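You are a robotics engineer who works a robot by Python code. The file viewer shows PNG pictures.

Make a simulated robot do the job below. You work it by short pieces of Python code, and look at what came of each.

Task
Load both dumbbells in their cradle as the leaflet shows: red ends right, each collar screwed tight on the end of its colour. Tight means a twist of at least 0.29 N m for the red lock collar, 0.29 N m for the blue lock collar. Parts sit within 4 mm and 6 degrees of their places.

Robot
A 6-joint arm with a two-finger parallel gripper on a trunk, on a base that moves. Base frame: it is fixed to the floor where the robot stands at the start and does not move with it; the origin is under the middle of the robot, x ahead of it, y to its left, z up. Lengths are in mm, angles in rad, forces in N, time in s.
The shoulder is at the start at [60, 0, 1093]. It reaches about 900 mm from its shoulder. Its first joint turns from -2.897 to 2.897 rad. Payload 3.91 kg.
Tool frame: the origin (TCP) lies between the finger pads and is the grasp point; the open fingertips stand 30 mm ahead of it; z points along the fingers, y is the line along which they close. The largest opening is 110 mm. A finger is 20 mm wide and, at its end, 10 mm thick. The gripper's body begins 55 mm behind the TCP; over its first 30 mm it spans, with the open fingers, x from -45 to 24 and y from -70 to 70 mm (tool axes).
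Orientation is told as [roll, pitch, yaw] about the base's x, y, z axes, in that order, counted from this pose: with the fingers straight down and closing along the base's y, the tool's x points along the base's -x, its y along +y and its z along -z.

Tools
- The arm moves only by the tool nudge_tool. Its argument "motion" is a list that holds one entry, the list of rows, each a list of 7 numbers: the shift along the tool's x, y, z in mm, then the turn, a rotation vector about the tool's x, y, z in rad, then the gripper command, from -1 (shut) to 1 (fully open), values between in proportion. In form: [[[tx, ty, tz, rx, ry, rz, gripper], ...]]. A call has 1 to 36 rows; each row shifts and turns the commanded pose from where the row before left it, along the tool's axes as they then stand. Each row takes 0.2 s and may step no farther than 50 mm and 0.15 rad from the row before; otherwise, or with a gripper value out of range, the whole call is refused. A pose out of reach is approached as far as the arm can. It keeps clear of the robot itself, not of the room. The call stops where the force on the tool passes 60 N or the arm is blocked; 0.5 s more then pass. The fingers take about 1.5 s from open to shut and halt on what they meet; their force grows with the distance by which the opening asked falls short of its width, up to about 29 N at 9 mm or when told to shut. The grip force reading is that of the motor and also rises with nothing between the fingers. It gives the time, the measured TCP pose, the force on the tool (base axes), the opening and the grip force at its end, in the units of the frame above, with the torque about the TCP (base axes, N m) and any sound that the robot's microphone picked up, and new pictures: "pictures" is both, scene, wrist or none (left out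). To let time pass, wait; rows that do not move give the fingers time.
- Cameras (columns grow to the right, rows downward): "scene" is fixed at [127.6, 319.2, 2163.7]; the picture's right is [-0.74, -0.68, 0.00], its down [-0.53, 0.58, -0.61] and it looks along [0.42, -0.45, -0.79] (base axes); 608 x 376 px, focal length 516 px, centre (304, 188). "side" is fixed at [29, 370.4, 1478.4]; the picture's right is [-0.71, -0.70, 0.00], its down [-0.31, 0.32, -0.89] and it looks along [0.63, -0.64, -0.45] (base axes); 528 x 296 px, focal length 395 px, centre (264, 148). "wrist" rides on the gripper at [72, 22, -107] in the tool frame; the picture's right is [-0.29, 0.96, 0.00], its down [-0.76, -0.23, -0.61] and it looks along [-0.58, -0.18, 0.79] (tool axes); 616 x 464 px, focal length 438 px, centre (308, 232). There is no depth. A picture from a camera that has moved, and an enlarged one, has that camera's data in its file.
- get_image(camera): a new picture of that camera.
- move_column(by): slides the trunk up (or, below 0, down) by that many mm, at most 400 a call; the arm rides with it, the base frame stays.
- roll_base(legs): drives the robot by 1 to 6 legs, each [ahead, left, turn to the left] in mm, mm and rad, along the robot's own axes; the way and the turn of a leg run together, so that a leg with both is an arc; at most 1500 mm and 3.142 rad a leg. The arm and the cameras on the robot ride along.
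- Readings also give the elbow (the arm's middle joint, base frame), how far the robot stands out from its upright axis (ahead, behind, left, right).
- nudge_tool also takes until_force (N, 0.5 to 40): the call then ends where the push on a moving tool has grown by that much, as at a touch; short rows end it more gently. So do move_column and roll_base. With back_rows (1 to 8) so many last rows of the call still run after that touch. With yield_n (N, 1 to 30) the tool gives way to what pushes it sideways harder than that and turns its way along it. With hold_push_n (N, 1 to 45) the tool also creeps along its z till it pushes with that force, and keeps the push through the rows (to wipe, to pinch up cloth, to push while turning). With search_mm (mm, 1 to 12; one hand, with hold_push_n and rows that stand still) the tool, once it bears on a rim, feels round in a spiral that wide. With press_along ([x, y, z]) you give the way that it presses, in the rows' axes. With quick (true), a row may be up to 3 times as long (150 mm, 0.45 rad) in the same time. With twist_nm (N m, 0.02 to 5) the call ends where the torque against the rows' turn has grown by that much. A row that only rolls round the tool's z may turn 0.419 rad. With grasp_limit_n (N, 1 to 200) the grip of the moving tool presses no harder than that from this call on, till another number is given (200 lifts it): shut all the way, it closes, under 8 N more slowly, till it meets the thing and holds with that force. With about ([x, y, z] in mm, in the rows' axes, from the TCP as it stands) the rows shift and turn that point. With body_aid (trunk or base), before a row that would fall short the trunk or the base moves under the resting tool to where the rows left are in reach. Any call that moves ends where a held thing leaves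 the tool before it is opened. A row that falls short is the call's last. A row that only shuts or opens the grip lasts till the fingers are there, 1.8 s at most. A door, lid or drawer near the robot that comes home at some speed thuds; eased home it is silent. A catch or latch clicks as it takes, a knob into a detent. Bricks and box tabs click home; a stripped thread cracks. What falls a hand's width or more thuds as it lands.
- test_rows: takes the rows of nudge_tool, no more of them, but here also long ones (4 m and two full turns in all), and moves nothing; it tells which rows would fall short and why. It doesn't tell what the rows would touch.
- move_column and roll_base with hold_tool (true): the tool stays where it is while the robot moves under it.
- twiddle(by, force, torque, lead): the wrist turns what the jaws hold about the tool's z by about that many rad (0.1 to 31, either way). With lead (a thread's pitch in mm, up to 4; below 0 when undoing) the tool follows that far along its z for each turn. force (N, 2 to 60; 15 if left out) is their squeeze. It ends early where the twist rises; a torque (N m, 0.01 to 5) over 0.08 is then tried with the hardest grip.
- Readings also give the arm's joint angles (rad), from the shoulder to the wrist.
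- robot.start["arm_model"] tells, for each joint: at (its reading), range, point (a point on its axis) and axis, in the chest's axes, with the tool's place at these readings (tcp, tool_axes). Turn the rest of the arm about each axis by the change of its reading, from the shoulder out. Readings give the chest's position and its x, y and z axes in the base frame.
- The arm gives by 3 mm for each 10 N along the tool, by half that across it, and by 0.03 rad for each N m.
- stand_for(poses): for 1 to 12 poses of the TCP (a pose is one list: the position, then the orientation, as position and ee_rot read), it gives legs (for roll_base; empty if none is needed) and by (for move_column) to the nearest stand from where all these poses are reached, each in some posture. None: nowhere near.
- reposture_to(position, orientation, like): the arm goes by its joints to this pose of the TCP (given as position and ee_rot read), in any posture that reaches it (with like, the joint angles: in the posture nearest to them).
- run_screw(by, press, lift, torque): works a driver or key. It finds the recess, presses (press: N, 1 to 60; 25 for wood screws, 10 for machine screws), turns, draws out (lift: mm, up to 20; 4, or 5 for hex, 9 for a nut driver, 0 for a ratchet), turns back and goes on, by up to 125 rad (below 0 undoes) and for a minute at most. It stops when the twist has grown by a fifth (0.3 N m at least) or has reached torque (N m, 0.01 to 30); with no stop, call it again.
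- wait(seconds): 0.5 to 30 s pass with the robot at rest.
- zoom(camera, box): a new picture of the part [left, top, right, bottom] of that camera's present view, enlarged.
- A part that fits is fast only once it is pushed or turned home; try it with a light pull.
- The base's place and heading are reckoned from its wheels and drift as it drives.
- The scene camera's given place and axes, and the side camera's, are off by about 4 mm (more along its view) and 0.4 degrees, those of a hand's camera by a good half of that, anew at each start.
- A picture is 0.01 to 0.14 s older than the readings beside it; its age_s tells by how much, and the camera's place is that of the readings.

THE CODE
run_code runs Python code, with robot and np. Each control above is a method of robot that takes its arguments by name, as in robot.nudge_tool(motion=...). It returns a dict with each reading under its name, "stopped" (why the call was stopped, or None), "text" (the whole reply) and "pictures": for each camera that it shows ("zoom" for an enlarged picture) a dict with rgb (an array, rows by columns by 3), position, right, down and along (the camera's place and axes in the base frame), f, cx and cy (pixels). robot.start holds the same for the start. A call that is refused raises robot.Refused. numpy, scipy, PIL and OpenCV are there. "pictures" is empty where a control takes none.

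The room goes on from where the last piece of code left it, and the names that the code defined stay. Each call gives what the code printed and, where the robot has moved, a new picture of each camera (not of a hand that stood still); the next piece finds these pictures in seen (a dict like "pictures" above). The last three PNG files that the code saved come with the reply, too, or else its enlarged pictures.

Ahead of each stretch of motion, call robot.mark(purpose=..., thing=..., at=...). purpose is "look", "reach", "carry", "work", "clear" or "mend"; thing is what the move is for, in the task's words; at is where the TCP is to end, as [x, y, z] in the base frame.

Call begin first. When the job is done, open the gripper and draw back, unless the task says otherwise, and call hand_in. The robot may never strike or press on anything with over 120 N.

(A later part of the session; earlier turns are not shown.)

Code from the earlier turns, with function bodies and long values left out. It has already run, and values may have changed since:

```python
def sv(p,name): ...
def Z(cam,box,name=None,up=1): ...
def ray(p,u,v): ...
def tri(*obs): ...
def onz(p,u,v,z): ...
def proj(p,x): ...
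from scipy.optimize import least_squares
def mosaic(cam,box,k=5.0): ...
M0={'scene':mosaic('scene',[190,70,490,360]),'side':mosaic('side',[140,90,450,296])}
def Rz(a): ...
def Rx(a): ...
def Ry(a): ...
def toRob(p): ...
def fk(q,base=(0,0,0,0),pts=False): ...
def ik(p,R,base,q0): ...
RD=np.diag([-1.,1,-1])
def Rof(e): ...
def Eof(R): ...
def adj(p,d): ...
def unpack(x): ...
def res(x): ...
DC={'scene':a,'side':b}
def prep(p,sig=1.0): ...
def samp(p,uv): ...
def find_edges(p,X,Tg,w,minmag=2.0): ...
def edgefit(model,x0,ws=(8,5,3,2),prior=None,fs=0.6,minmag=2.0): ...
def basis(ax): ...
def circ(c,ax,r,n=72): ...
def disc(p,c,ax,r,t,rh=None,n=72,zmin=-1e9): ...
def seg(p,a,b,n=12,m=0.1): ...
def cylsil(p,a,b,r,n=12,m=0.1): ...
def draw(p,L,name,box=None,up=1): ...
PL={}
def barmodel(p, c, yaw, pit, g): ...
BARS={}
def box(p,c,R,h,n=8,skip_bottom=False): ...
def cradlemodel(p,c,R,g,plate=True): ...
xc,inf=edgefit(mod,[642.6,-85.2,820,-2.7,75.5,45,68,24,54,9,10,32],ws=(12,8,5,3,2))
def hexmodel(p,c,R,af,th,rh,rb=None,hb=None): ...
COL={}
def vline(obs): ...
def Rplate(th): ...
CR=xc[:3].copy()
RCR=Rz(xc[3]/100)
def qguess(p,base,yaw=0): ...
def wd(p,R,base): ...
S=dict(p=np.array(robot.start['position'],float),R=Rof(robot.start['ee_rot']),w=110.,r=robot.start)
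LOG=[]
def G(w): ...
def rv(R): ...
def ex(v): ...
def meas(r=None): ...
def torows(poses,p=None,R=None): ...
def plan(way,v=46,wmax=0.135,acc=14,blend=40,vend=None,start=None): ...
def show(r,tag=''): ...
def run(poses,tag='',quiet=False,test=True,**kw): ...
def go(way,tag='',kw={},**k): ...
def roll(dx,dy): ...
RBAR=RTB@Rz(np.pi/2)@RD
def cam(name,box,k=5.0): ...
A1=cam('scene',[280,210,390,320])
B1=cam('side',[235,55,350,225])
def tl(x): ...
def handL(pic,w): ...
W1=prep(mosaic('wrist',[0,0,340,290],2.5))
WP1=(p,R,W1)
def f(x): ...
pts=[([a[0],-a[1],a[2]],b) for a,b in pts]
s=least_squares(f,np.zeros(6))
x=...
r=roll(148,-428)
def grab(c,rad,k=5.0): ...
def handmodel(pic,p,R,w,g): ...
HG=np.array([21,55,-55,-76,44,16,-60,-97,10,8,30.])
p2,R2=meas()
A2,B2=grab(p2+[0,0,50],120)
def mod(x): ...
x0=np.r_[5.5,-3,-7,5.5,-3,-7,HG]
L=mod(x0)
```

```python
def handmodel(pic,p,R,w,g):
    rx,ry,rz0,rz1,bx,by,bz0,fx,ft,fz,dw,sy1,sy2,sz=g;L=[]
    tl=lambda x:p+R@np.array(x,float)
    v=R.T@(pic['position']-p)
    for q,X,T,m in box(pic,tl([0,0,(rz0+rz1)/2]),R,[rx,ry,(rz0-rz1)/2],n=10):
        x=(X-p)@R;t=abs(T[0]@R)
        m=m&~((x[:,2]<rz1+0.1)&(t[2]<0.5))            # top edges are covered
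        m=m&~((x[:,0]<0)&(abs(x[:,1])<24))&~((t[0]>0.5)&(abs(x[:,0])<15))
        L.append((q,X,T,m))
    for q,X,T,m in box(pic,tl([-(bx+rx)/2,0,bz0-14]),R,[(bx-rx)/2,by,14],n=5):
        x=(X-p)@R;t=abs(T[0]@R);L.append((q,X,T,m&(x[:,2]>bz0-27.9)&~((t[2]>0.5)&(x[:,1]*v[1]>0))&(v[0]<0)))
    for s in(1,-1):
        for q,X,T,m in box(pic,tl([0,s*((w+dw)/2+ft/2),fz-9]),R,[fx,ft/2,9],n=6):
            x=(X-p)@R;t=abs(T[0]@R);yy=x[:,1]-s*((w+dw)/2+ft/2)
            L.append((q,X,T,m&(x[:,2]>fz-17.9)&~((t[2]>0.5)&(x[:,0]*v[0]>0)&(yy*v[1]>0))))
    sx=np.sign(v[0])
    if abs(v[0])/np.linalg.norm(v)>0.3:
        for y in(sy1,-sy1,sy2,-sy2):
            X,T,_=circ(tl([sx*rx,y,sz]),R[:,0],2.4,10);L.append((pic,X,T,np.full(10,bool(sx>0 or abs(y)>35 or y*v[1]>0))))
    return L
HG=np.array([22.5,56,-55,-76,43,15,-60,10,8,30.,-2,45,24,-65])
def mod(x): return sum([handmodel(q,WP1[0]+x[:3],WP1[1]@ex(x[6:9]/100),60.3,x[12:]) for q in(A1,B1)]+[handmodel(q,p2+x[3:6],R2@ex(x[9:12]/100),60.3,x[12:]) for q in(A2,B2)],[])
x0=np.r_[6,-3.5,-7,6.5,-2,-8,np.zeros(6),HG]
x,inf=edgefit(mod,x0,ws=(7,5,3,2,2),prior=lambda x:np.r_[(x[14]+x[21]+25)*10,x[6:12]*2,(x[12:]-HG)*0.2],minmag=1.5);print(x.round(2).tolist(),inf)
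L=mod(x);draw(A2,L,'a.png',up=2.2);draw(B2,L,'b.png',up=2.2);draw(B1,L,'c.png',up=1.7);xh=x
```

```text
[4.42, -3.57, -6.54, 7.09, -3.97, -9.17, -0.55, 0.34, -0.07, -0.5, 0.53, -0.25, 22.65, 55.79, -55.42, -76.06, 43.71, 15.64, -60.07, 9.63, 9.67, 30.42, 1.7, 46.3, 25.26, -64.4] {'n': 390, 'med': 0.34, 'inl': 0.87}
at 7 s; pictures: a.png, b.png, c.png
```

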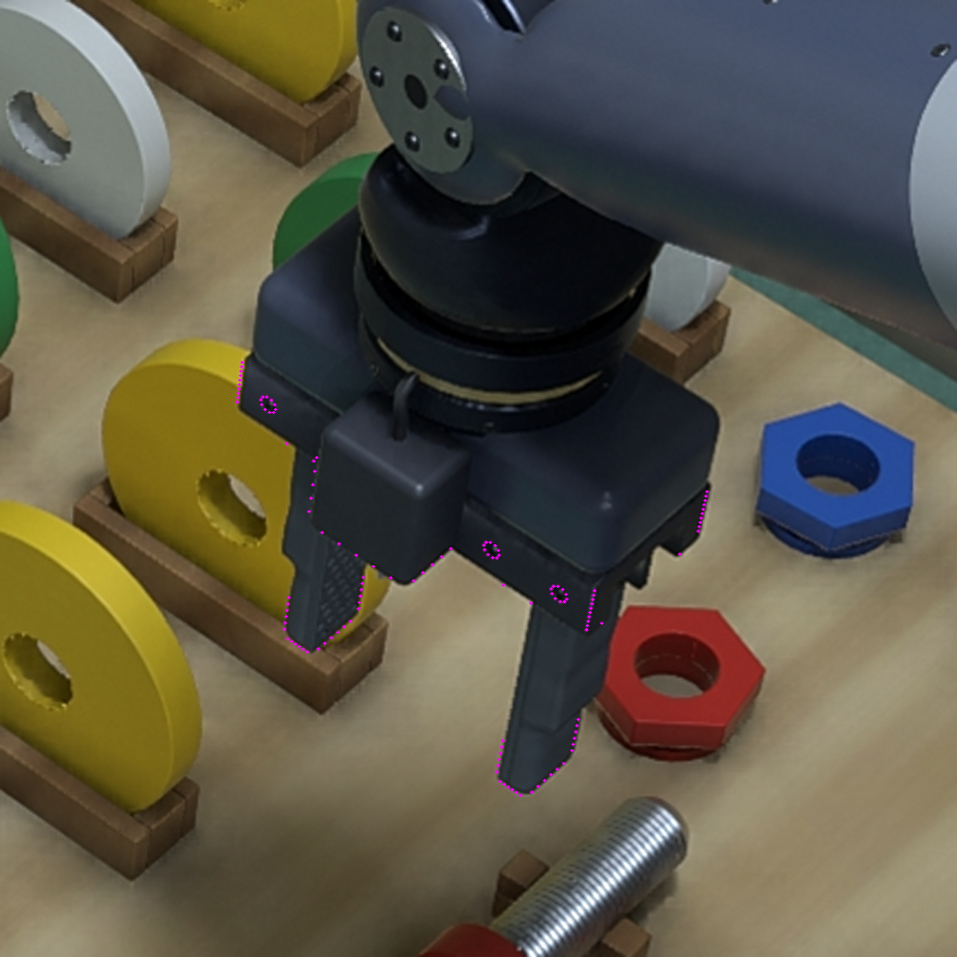

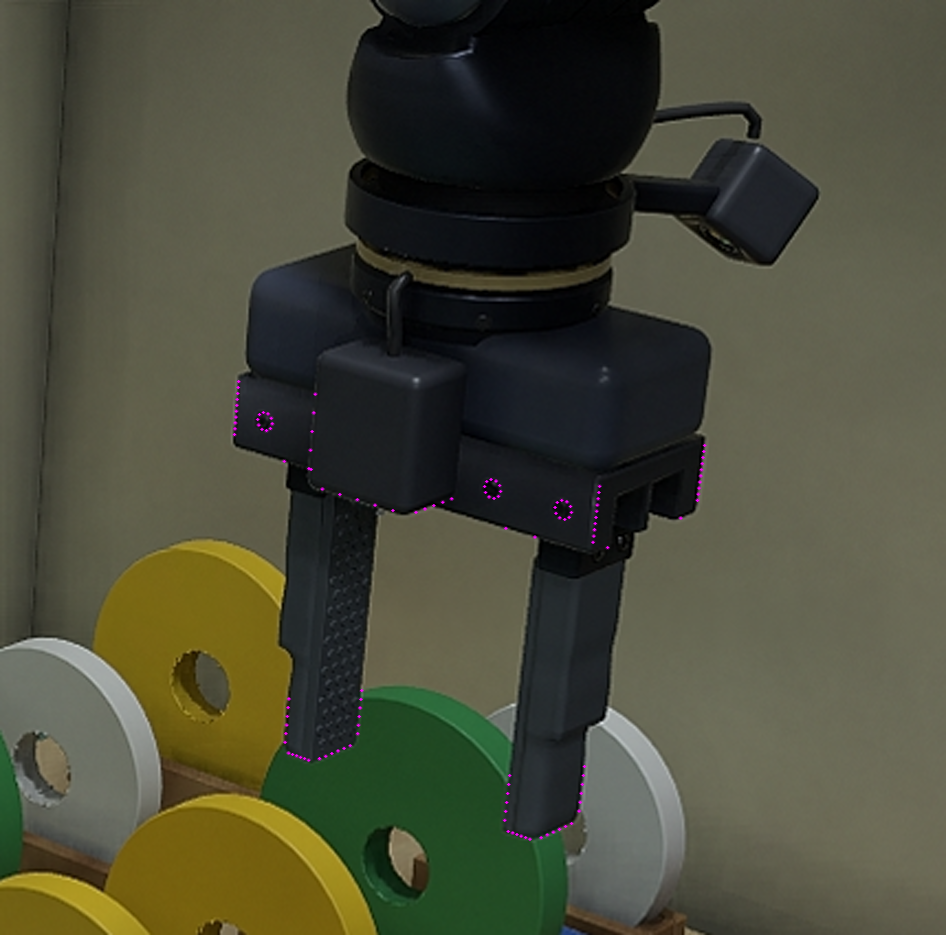

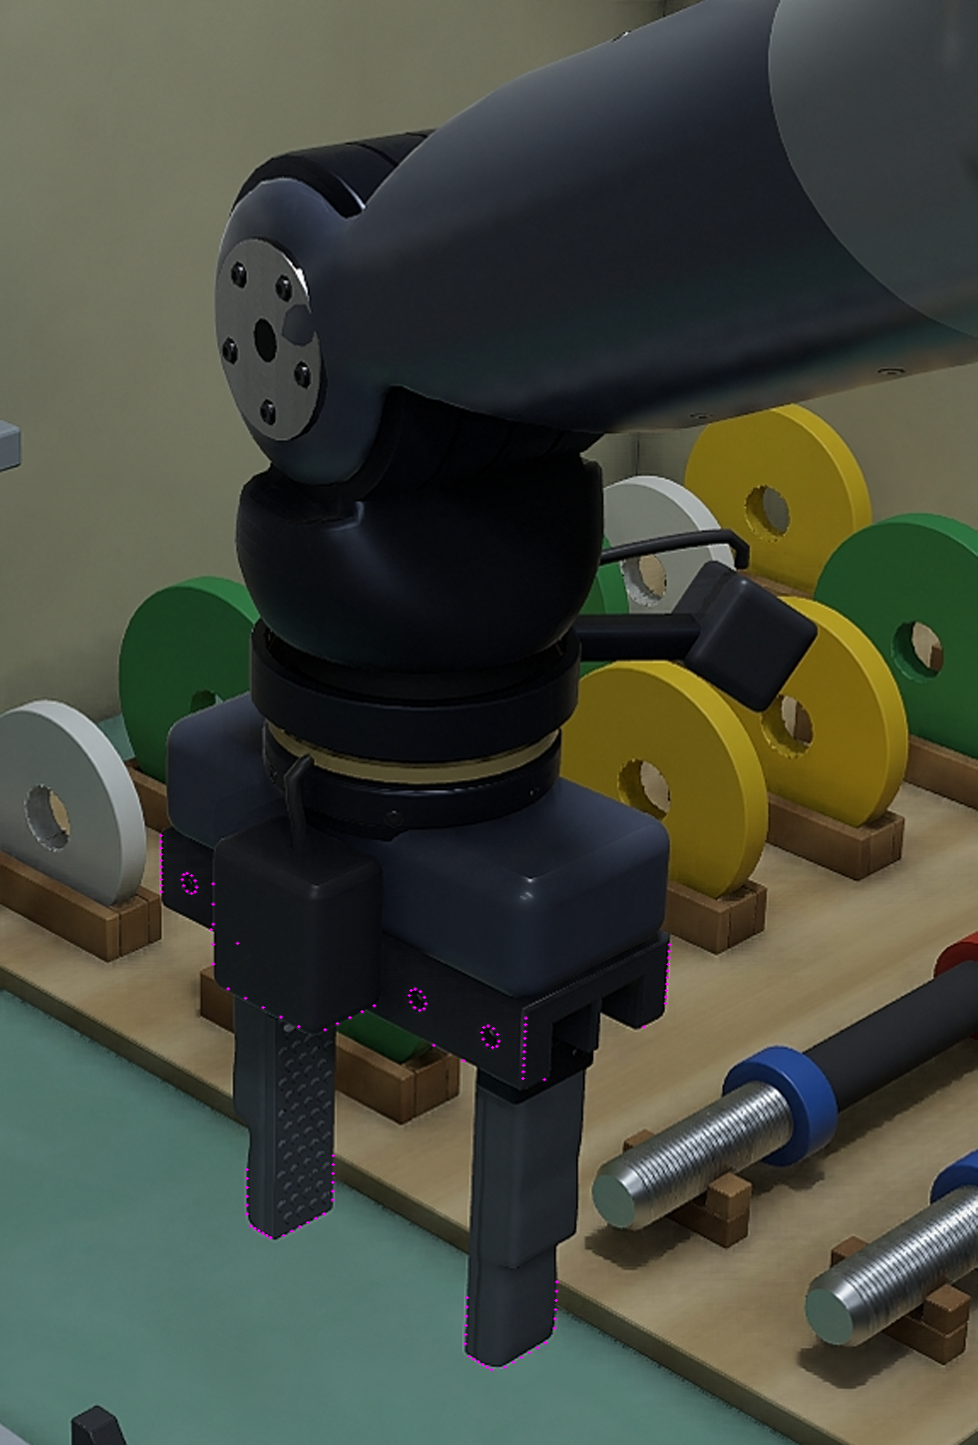

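```python
SC=0.9925
def conv(x): x=np.array(x,float);return x-np.array([4.4,-3.6,-6.5])-(1-SC)*(x-[464,-117,1054])
for n in DC:
    DC[n]=DC[n].copy();p0=np.array(robot.start['pictures'][n]['position']);DC[n][:3]=conv(p0+DC[n][:3])-p0
A0=adj(M0['scene'],DC['scene']);B0=adj(M0['side'],DC['side'])
PLC={k:conv(x[:3]) for k,x in PL.items()}
DIM={'G':(57.5,14.9),'Y':(51.6,14.0),'W':(44.6,13.1)};RH=13.2
BG=(BARS['near'][5:]+BARS['far'][5:])/2*SC;BARC={k:conv(x[:3]) for k,x in BARS.items()}
CR=conv(xc[:3]);CG=xc[4:]*SC;HG=xh[12:]*SC
COLC={k:(conv(x[:3]),x[3]) for k,x in COL.items()}
print(BG,BARC,CR,CG,COLC,DC)
HOBS=[]
def findhand(pics=None,ws=(6,4,3,2),guess=None,dbg=False,rs=3):
    p,R=guess or (S['p'],S['R']);w=S['r']['grip_width']
    pics=pics or grab(p-25*R[:,2],95)
    mod=lambda x: sum([handmodel(q,p+x[:3],ex(x[3:6]/100)@R,w,HG) for q in pics],[])
    x,inf=edgefit(mod,np.zeros(6),ws=ws,prior=lambda x:x[3:]*rs,minmag=1.5)
    if dbg: draw(pics[0],mod(x),'a.png',up=2);draw(pics[1],mod(x),'b.png',up=2)
    print('hand - aim',x[:3].round(2).tolist(),'mrad',x[3:]*10,inf)
    HOBS.append(dict(t=S['r']['time_s'],S=(S['p'].copy(),S['R'].copy()),m=meas(),w=(p+x[:3],ex(x[3:6]/100)@R)))
    return p+x[:3],ex(x[3:6]/100)@R
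S['p']=conv(p2+xh[3:6]);S['R']=ex([-0.002,0.003,0.002])@R2
g=BARC['far']+[0,0,13]
robot.mark(purpose='reach',thing='first dumbbell bar',at=g.tolist())
go([dict(p=g+[0,0,70],R=RBAR,w=55),dict(p=g,v=25)],'down')
findhand(dbg=True)
```

```text
[ 12.5  19.7  55.2  70.3  12.5 151.    9.5] {'near': array([ 514.5, -536.4,  853. ]), 'far': array([ 605. , -539.2,  852.3])} [637.8 -82.4 828.8] [75.  44.4 67.8 25.6 52.7  8.8  9.5 32.1] {'r1': (array([ 561.1, -855.6,  847. ]), np.float64(35.42789149788396)), 'r2': (array([ 636.3, -748.1,  846.7]), np.float64(8.298074830200267)), 'b1': (array([ 647.2, -850.7,  846.5]), np.float64(32.95913761531732)), 'b2': (array([ 729.2, -822. ,  846.4]), np.float64(23.19814145921056))} {'scene': array([-3.9,  1.7, -1.4,  0. ,  0. , -0. ]), 'side': array([ 0.9, -1.5,  2.9, -0. ,  0. ,  0. ])}
down t 9.7 p [ 602.2 -544.7  866.6] err [-2.8 -5.5  1.3] rot mrad [-1.1 -2.   0.4] F [-0.4, 0.0, 0.7] M [-0.02, -0.02, 0.03] w 55.8 0.1 | stop: None
hand - aim [-2.44, -2.47, 0.53] mrad [-13.3  -2.    0.3] {'n': 213, 'med': 0.38, 'inl': 0.91}
at 10 s; pictures: scene, wrist, side, a.png, b.png
```

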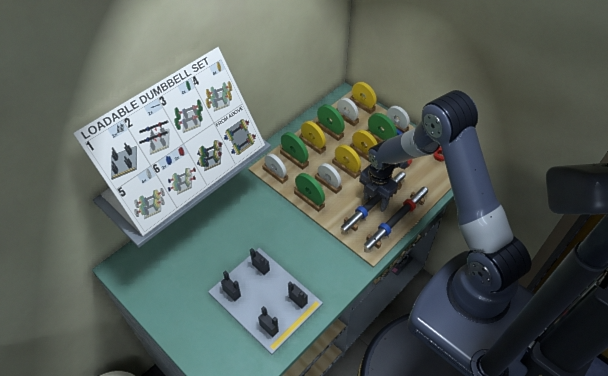

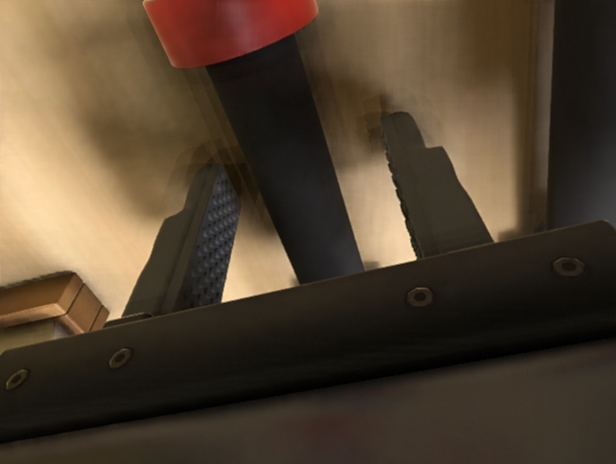

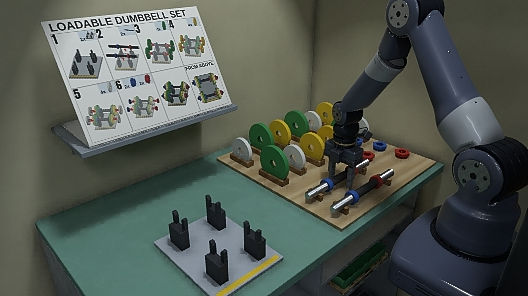

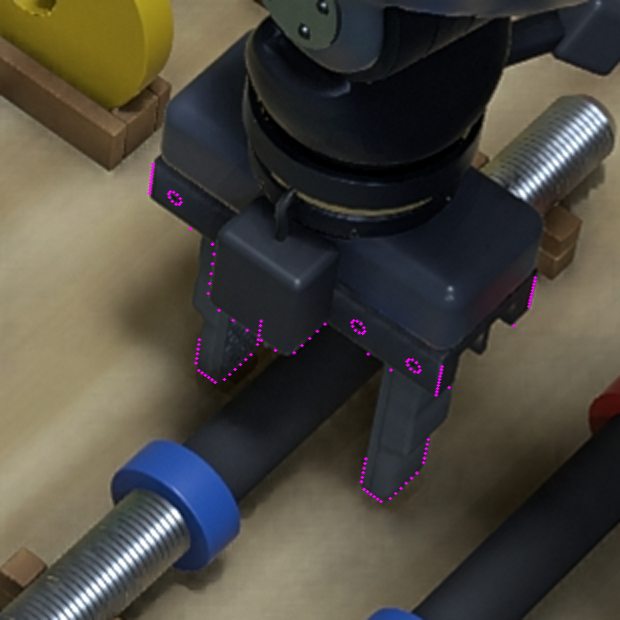

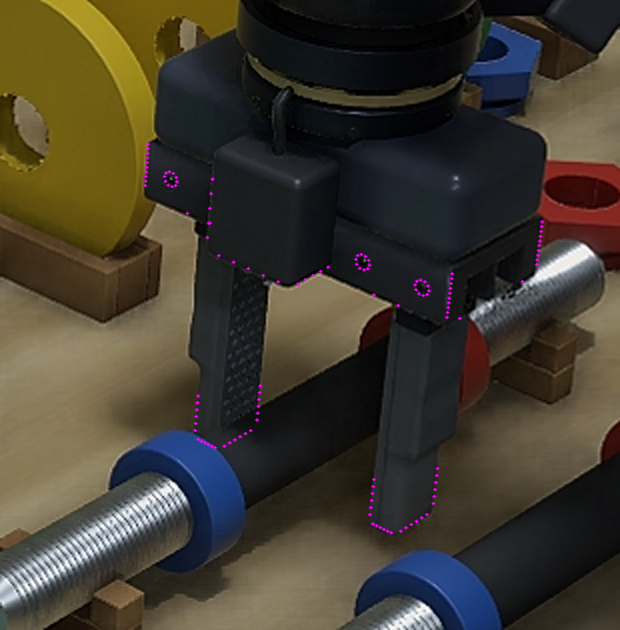

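```python
print(LOG[-1][1])
S['p']=HOBS[-1]['w'][0].copy();S['R']=ex([-0.011,0.004,0])@S['R']
def grip(w,tag='grip',n=1,**kw): return run([(S['p'],S['R'],w)]*n,tag,test=False,**kw)
ps=plan([dict(p=g,R=RBAR,w=36)])
r=run(ps+[(g,RBAR,0)],'close')
findhand(dbg=False)
```

```text
time_s: 9.7
position: [602.2, -544.7, 866.6]
ee_rot: [-0.002, 0.001, 1.545]
force: [-0.4, 0.0, 0.7]
moment: [-0.02, -0.02, 0.03]
grip_width: 55.8
grasp_force: 0.1
joint angles: [0.251, 0.855, 0.0, 1.672, -0.005, 0.628, -1.798]
elbow: [455.7, -503.2, 1355.6]
joints allow a turn about the tool's z of: [4.712, -1.222]
trunk travel left (down, up): [-533.0, 57.0]
robot x, y, heading: [150.3, -435.3, -0.005]
stands out: [511.0, 300.0, 296.0, 296.0]
chest position: [130.9, -436.8, 1094.8]
chest axes: [[0.9999, -0.0071, 0.0156], [0.0071, 1.0, -0.0005], [-0.0156, 0.0006, 0.9999]]
close t 11.0 p [ 602.7 -540.6  866.9] err [-2.3 -1.4  1.6] rot mrad [ 5.8 -6.2 -0.6] F [-2.8, 0.1, -0.8] M [0.02, 0.0, -0.03] w 24.6 29.2 | stop: None
hand - aim [0.16, 0.68, -1.41] mrad [ 2.5 -2.   0.4] {'n': 201, 'med': 0.33, 'inl': 0.93}
at 11 s; pictures: scene, wrist, side, 094_zoom.png, 096_zoom.png, 097_zoom.png
```

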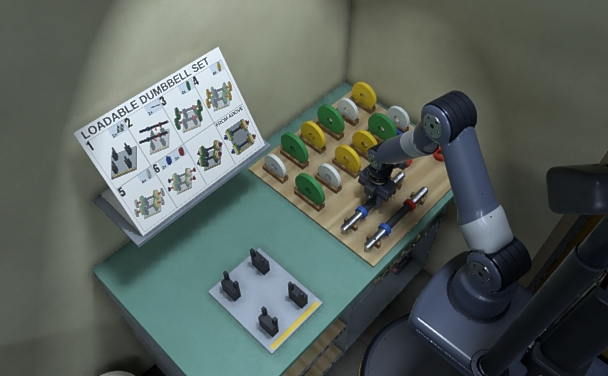

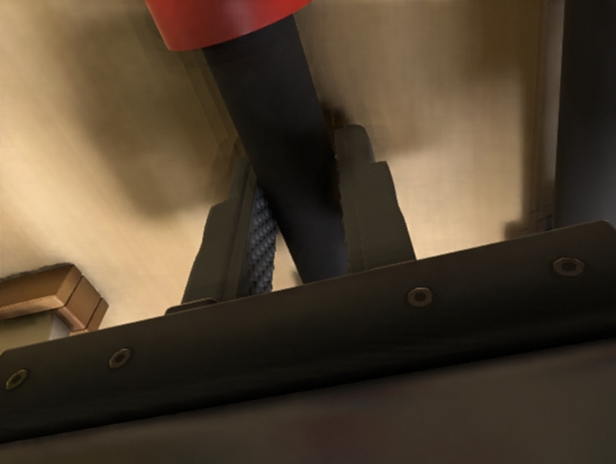

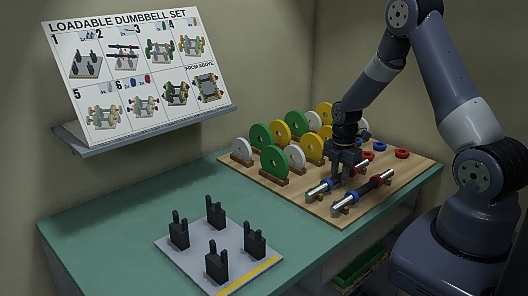

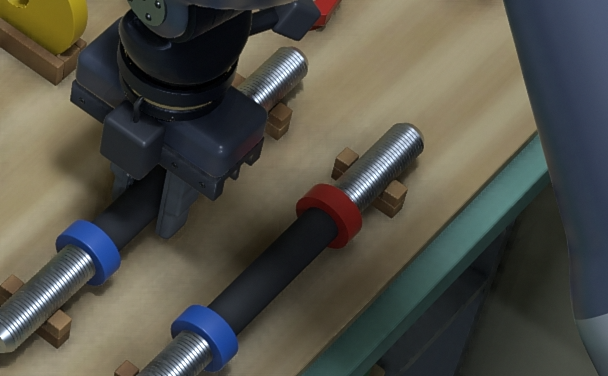

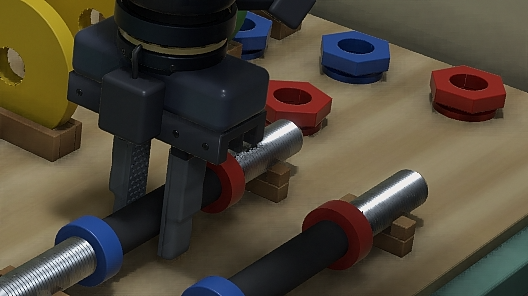

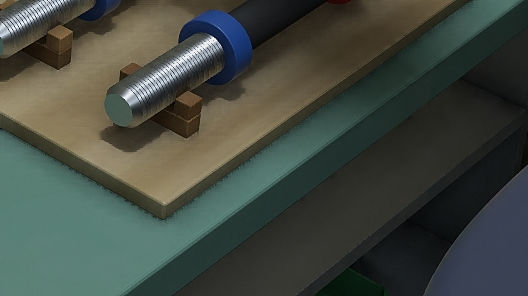

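```python
SEAT={'far':CR+RCR@[75,0,CG[4]+BG[1]],'near':CR+RCR@[-75,0,CG[4]+BG[1]]}
print(SEAT)
def findbar(c,yaw=None,ws=(10,7,5,3,2),pics=None,dbg=False):
    yaw=xc[3]/100 if yaw is None else yaw
    pics=pics or grab(c,165)
    mod=lambda x: sum([barmodel(q,c+x[:3],yaw+x[3]/100,x[4]/100,BG) for q in pics],[])
    x,inf=edgefit(mod,np.zeros(5),ws=ws)
    if dbg: draw(pics[0],mod(x),'a.png',up=1.5);draw(pics[1],mod(x),'b.png',up=1.5)
    print('bar - expected (cradle axes)',(RCR.T@x[:3]).round(2).tolist(),'yaw,pitch mrad',x[3:]*10,inf)
    return c+x[:3],yaw+x[3]/100,x[4]/100,pics
up=lambda z:np.array([0,0,float(z)])
h=SEAT['far']+up(13+40)
robot.mark(purpose='carry',thing='first dumbbell bar',at=(SEAT['far']+up(13)).tolist())
go([dict(p=g+up(115),b=55,v=40),dict(p=[650,-300,990],b=100),dict(p=h+up(30),R=RCR@Rz(np.pi/2)@RD,b=25),dict(p=h,v=20)],'carry')
bc,by,bp,pics=findbar(h-up(13),ws=(16,10,7,5,3,2),dbg=True);findhand();sv(pics[1],'c.png')
```

```text
{'far': array([712.8, -84.4, 901.2]), 'near': array([562.8, -80.5, 901.2])}
carry t 14.7 p [715.4 -89.4 961.5] err [ 2.6 -5.   7.3] rot mrad [11.8 -8.3 -4.3] F [0.2, 0.2, -12.9] M [0.02, 0.01, 0.01] w 24.5 28.9 | stop: None
bar - expected (cradle axes) [2.07, 0.05, 5.75] yaw,pitch mrad [ 8.  11.9] {'n': 305, 'med': 0.36, 'inl': 0.88}
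hand - aim [6.55, -3.15, -6.41] mrad [ 2.7  2.7 -2.1] {'n': 109, 'med': 0.38, 'inl': 0.78}
at 15 s; pictures: scene, wrist, side, a.png, b.png, c.png
```

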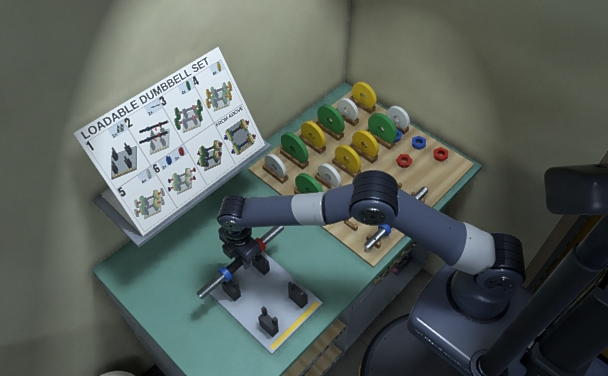

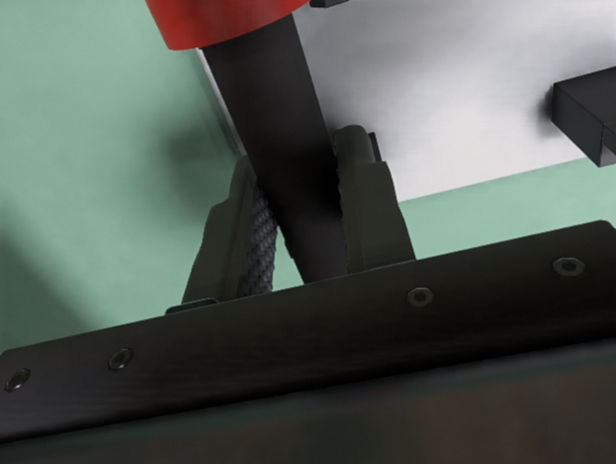

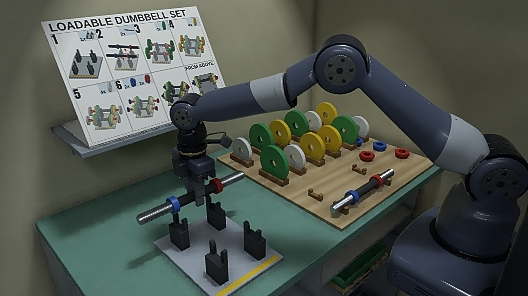

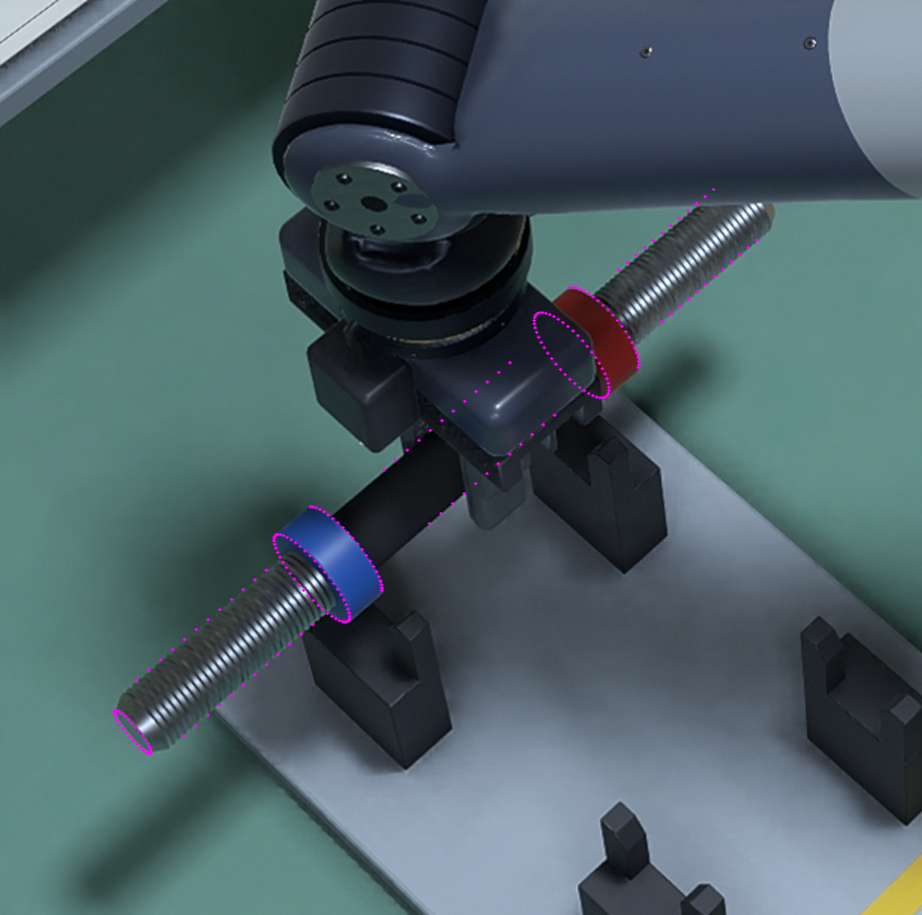

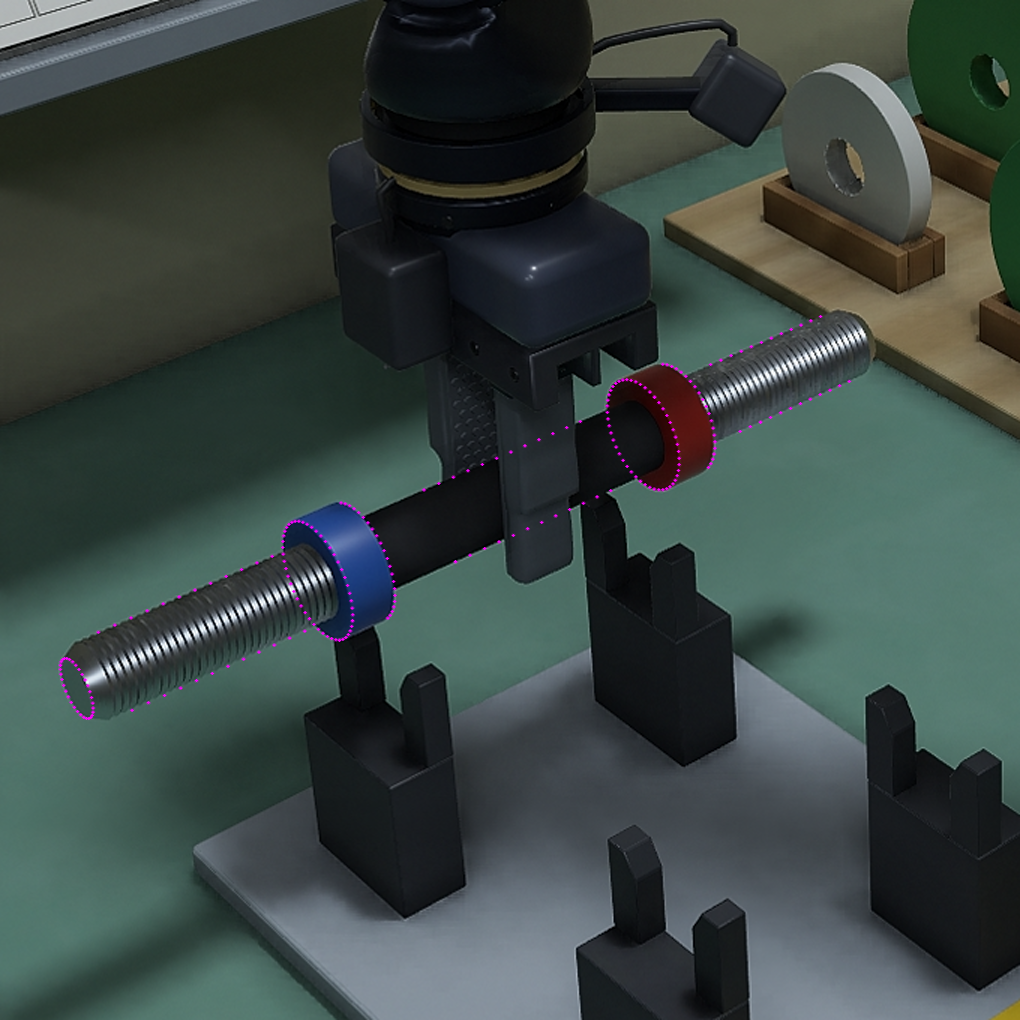

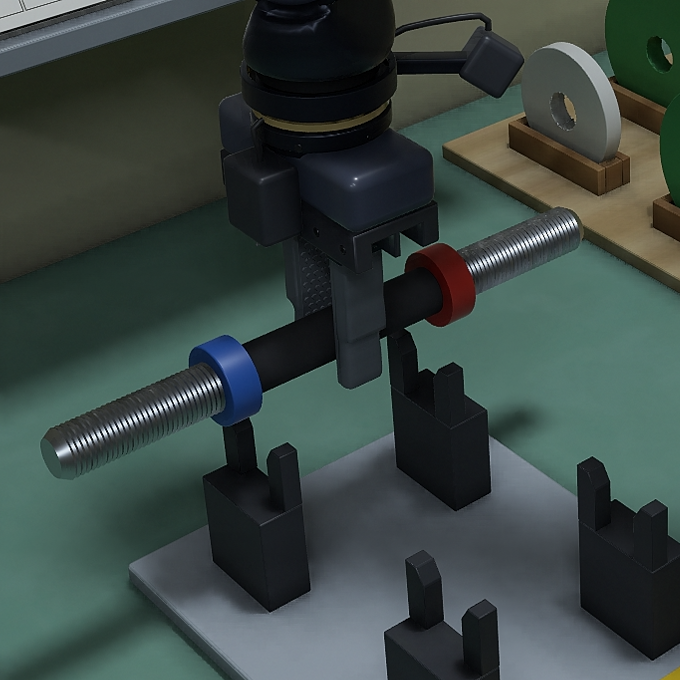

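```python
HOBS.pop()
WOBS=[]
def rebase(dp,drot=(0,0,0)):
    "the tool really is dp / drot away from my book-keeping"
    S['p']=S['p']+np.array(dp);S['R']=ex(drot)@S['R']
WOBS.append(('bar',S['p'].copy(),S['R'].copy(),meas(),bc+up(13)))
RB2=RCR@Rz(np.pi/2)@RD
rebase(bc-(h-up(13)),(0.012,-0.005,0.003))
go([dict(p=SEAT['far']+up(13+26),R=RB2,v=12)],'lower')
bc,by,bp,pics=findbar(SEAT['far']+up(26));sv(pics[1],'c.png')
```

```text
lower t 15.6 p [710.3 -89.3 939.1] err [-2.5 -4.9 -1.1] rot mrad [ 6.   0.8 -3.2] F [0.9, -0.5, -13.2] M [-0.01, -0.01, 0.01] w 24.5 28.9 | stop: None
bar - expected (cradle axes) [-1.92, -0.83, -1.37] yaw,pitch mrad [9.3 5.4] {'n': 312, 'med': 0.36, 'inl': 0.89}
at 16 s; pictures: scene, wrist, side, c.png
```

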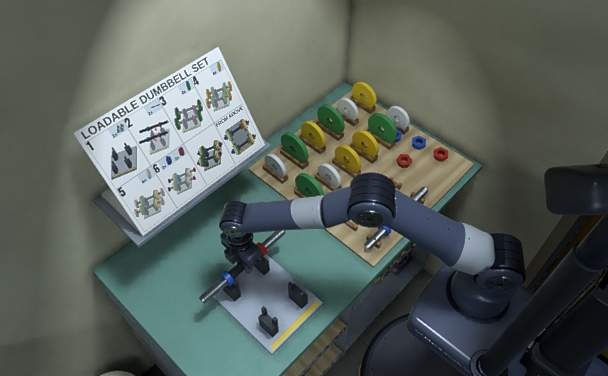

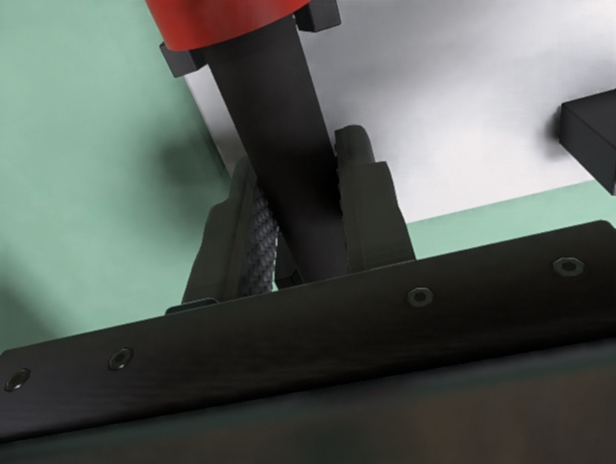

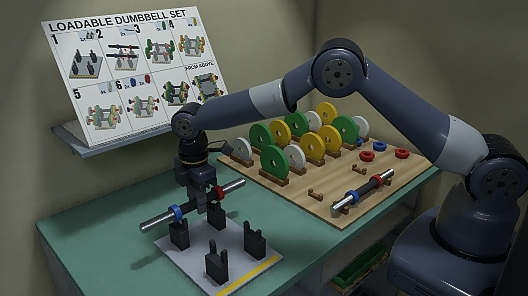

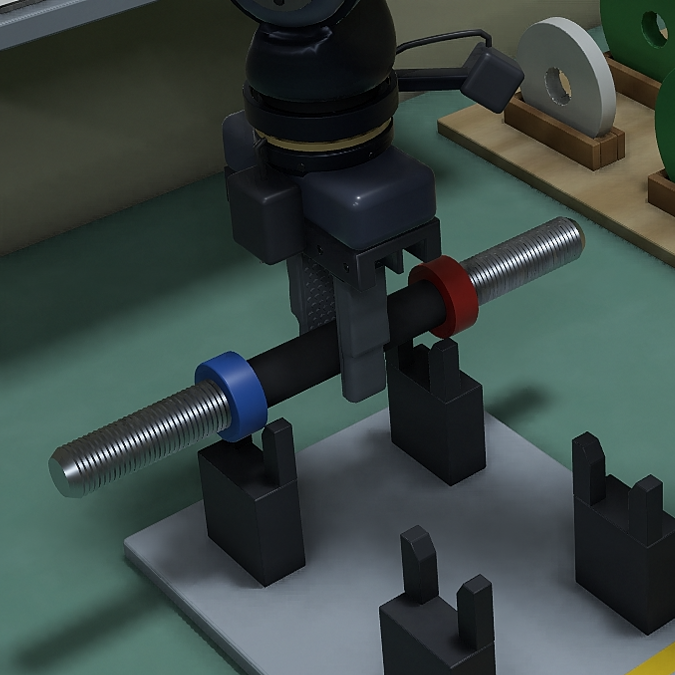

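```python
rebase(RCR@[-1.3,-0.6,-1.0],(0.003,0,0.007))
ps=plan([dict(p=SEAT['far']+up(13+22),R=RB2,v=4,b=2),dict(p=SEAT['far']+up(13-4),v=5)])
r=run(ps,'seat',until_force=8)
bc,by,bp,pics=findbar(SEAT['far']);sv(pics[1],'c.png')
```

```text
seat t 17.8 p [713.2 -88.7 915.3] err [0. 0. 0.] rot mrad [0. 0. 0.] F [-0.1, 0.0, -11.9] M [0.06, -0.03, -0.01] w 24.5 28.6 | stop: stopped in row 7: the force on the tool changed by as much as was asked; the commanded pose now lies on the row's line, as far along as the tool got
time_s: 17.8
position: [713.2, -88.7, 915.3]
ee_rot: [-0.007, 0.003, 1.533]
force: [-0.1, 0.0, -11.9]
moment: [0.06, -0.03, -0.01]
grip_width: 24.5
grasp_force: 28.6
joint angles: [-0.595, 1.175, 0.0, 0.771, 0.003, 1.206, -0.946]
elbow: [474.2, -259.4, 1260.6]
joints allow a turn about the tool's z of: [3.84, -2.094]
trunk travel left (down, up): [-533.0, 57.0]
robot x, y, heading: [150.3, -435.3, -0.005]
stands out: [619.0, 300.0, 407.0, 296.0]
chest position: [131.7, -435.5, 1095.0]
chest axes: [[0.9999, -0.007, 0.0147], [0.0071, 1.0, -0.0021], [-0.0146, 0.0022, 0.9999]]
stopped in row 7: the force on the tool changed by as much as was asked; the commanded pose now lies on the row's line, as far along as the tool got
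bar - expected (cradle axes) [0.31, 0.91, 0.38] yaw,pitch mrad [4.1 6.7] {'n': 312, 'med': 0.44, 'inl': 0.89}
at 18 s; pictures: scene, wrist, side, c.png
```

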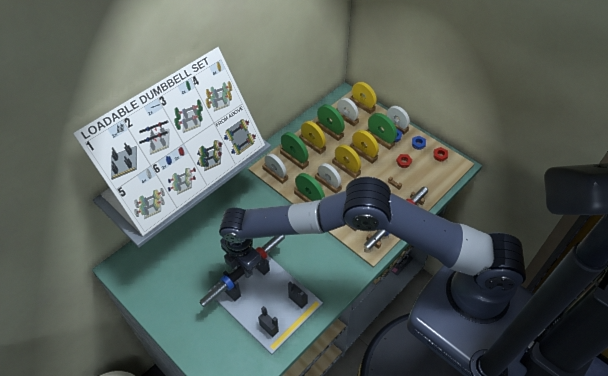

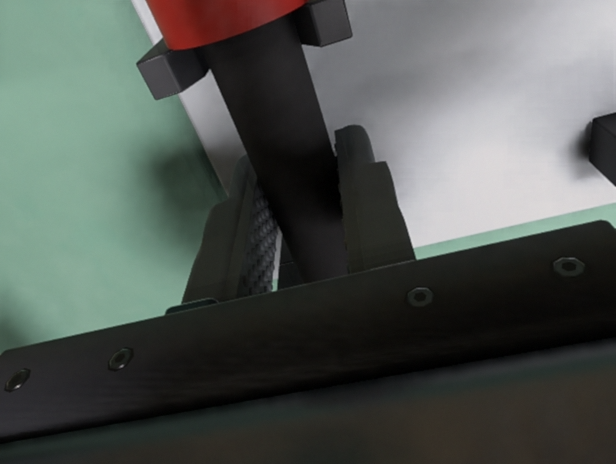

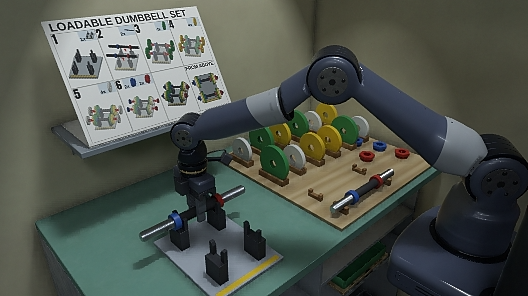

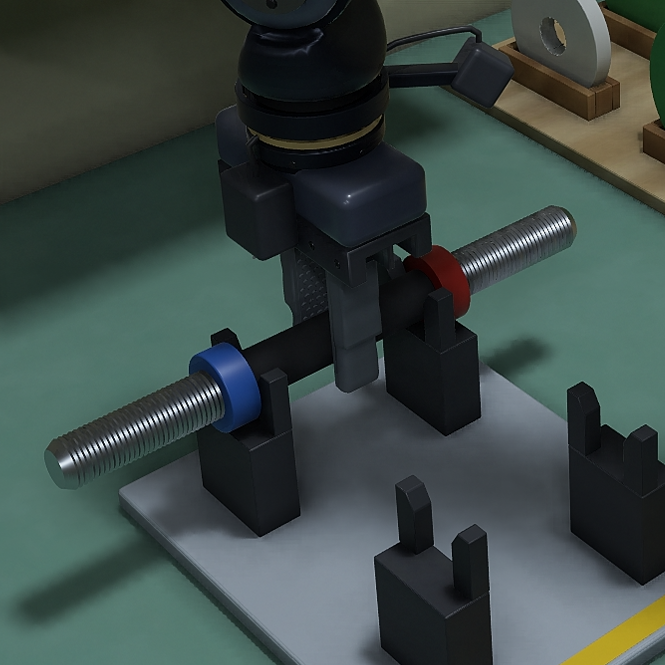

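```python
import re
S['p']=SEAT['far']+up(13.4)+RCR@[0.2,0.5,0];S['R']=ex([-0.002,0.001,-0.012])@RB2
def run(poses,tag='',quiet=False,test=True,**kw):
    for i in range(0,len(poses),36):
        ch=poses[i:i+36];rows=torows(ch)
        if test:
            t=robot.test_rows(motion=[rows])['text']
            if 'every row is in reach' not in t: raise RuntimeError(t)
        e0=meas()[0]-S['p'];eR=meas()[1]@S['R'].T;prev=[(S['p'],S['R'],S['w'])]+ch
        r=robot.nudge_tool(motion=[rows],**kw);S['r']=r;LOG.append((tag,r['text']))
        if r['stopped']:
            m=re.search(r'row (\d+)',r['stopped']);k=int(m.group(1)) if m else len(ch)
            x=meas(r)[0]-e0;best=None
            for j in range(max(0,k-3),min(k,len(ch))):
                a,b=prev[j],prev[j+1];d=b[0]-a[0];dr=rv(a[1].T@b[1])
                if np.linalg.norm(d)>100*np.linalg.norm(dr): t=np.clip((x-a[0])@d/(d@d),0,1);c=np.linalg.norm(a[0]+t*d-x)
                else: t=np.clip(rv(a[1].T@eR.T@meas(r)[1])@dr/(dr@dr+1e-12),0,1);c=100*np.linalg.norm(rv((a[1]@ex(t*dr)).T@eR.T@meas(r)[1]))
                if best is None or c<best[0]: best=(c,a[0]+t*d,a[1]@ex(t*dr),b[2])
            S['p'],S['R'],S['w']=best[1:];show(r,tag);return r
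        S['p'],S['R'],S['w']=ch[-1]
    if not quiet: show(r,tag)
    return r
def show(r,tag=''):
    p,R=meas(r)
    print(tag,'t',r['time_s'],'aim',S['p'],'read-aim',p-S['p'],'mrad',(rv(R@S['R'].T)*1000).round(0),'F',r['force'],'M',r['moment'],'w',r['grip_width'],r['grasp_force'],'| stop:',r['stopped'],'|',[l for l in r['text'].split('\n') if re.search('sound|heard|click|thud|crack',l)])
robot.mark(purpose='clear',thing='first dumbbell bar',at=(S['p']+up(70)).tolist())
grip(50,'open')
g=BARC['near']+up(13)
robot.mark(purpose='reach',thing='second dumbbell bar',at=g.tolist())
go([dict(p=S['p']+up(85),w=55,b=40),dict(p=g+up(110),R=RBAR,b=60),dict(p=g,v=28)],'to bar2')
findhand(dbg=True);findbar(SEAT['far']);
```

```text
open t 18.4 aim [713.  -83.9 914.6] read-aim [ 0.9 -3.5  1.7] mrad [ 2. -3. -0.] F [0.2, 0.5, 0.1] M [-0.03, 0.0, 0.0] w 50.5 0.1 | stop: None | []
to bar2 t 22.5 aim [ 514.5 -536.4  866. ] read-aim [ 1.5 -3.9  0.1] mrad [-3.  2. -1.] F [-0.1, 0.4, -0.6] M [0.0, 0.03, 0.01] w 54.8 0.1 | stop: None | []
hand - aim [1.33, -0.0, -2.01] mrad [-9.6  5.2 -0.6] {'n': 213, 'med': 0.38, 'inl': 0.92}
bar - expected (cradle axes) [-0.69, 0.92, 0.63] yaw,pitch mrad [3.8 4.3] {'n': 317, 'med': 0.38, 'inl': 0.88}
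at 22 s; pictures: scene, wrist, side, a.png, b.png
```

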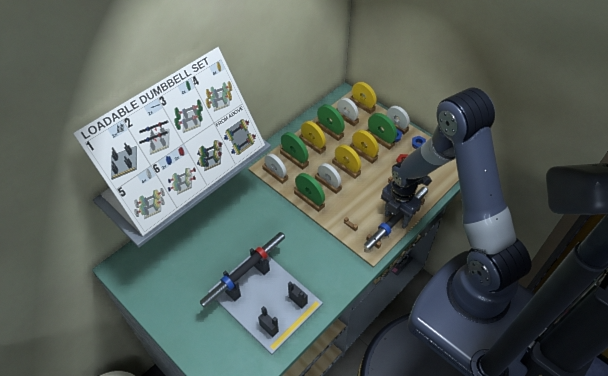

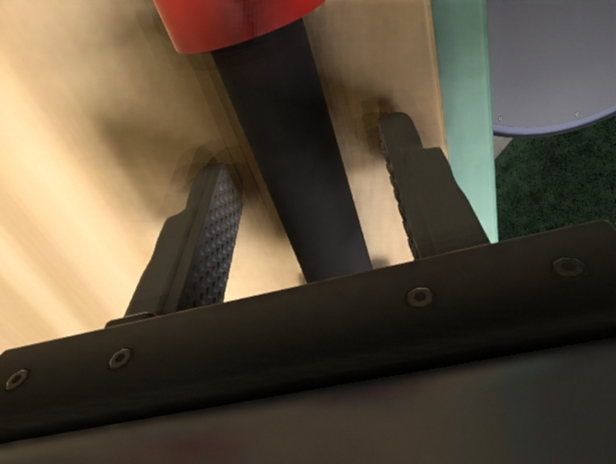

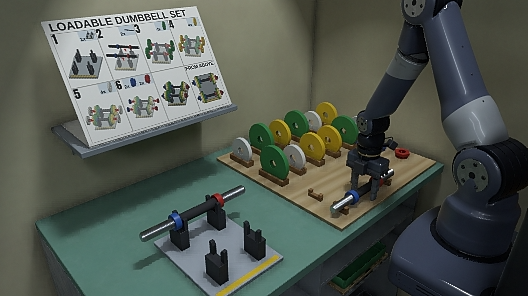

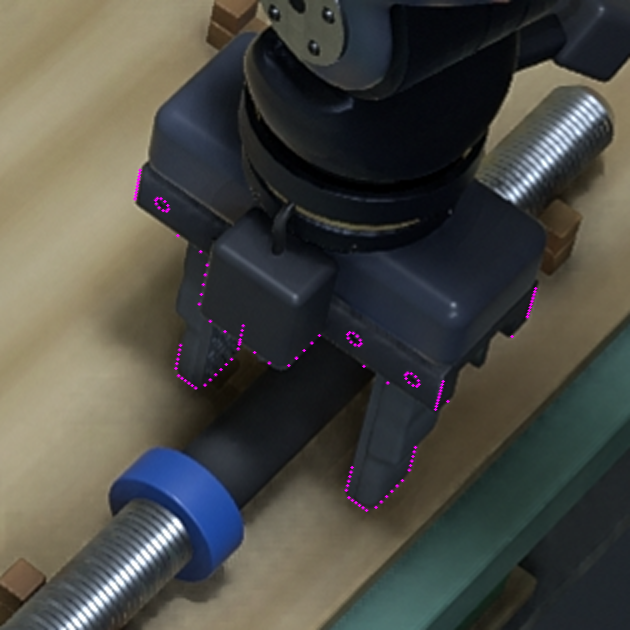

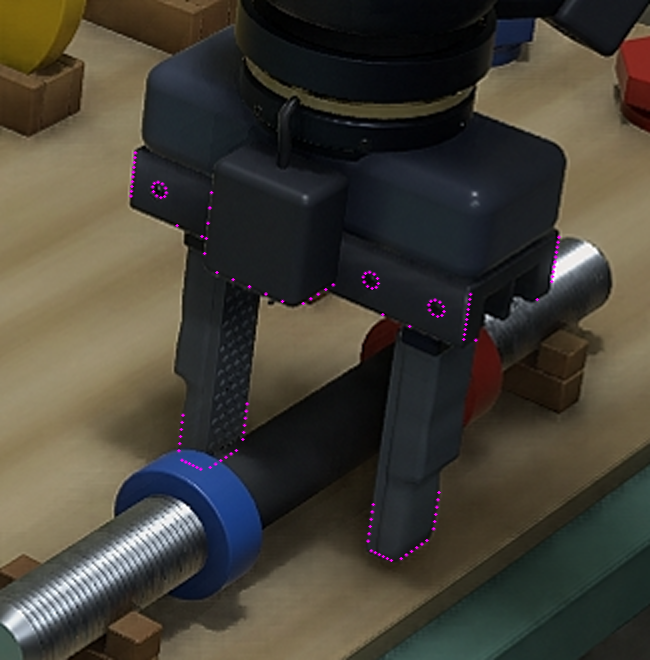

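```python
rebase([0.8,0,-1.5],(0.002,0,0))
run([(g-up(1),RBAR,36),(g-up(1),RBAR,0)],'close')
h=SEAT['near']+up(12+29)
robot.mark(purpose='carry',thing='second dumbbell bar',at=(SEAT['near']+up(12)).tolist())
go([dict(p=g+up(112),b=55,v=40),dict(p=h+up(40),R=RB2,b=35),dict(p=h,v=15)],'carry')
bc,by,bp,pics=findbar(h-up(12),ws=(16,10,7,5,3,2),dbg=True);sv(pics[1],'c.png')
```

```text
close t 23.2 aim [ 514.5 -536.4  865. ] read-aim [-1.1 -2.7  1.7] mrad [-5.  2. -2.] F [-3.3, -1.9, 0.3] M [-0.18, 0.05, -0.07] w 24.7 29.2 | stop: None | []
carry t 26.9 aim [562.8 -80.5 942.2] read-aim [-0.7 -2.5  2.6] mrad [-7.  0. -0.] F [0.1, 0.0, -12.0] M [-0.05, -0.02, 0.0] w 24.7 29.2 | stop: None | []
bar - expected (cradle axes) [-0.81, 2.96, 0.56] yaw,pitch mrad [8.2 5.2] {'n': 293, 'med': 0.33, 'inl': 0.82}
at 27 s; pictures: scene, wrist, side, a.png, b.png, c.png
```

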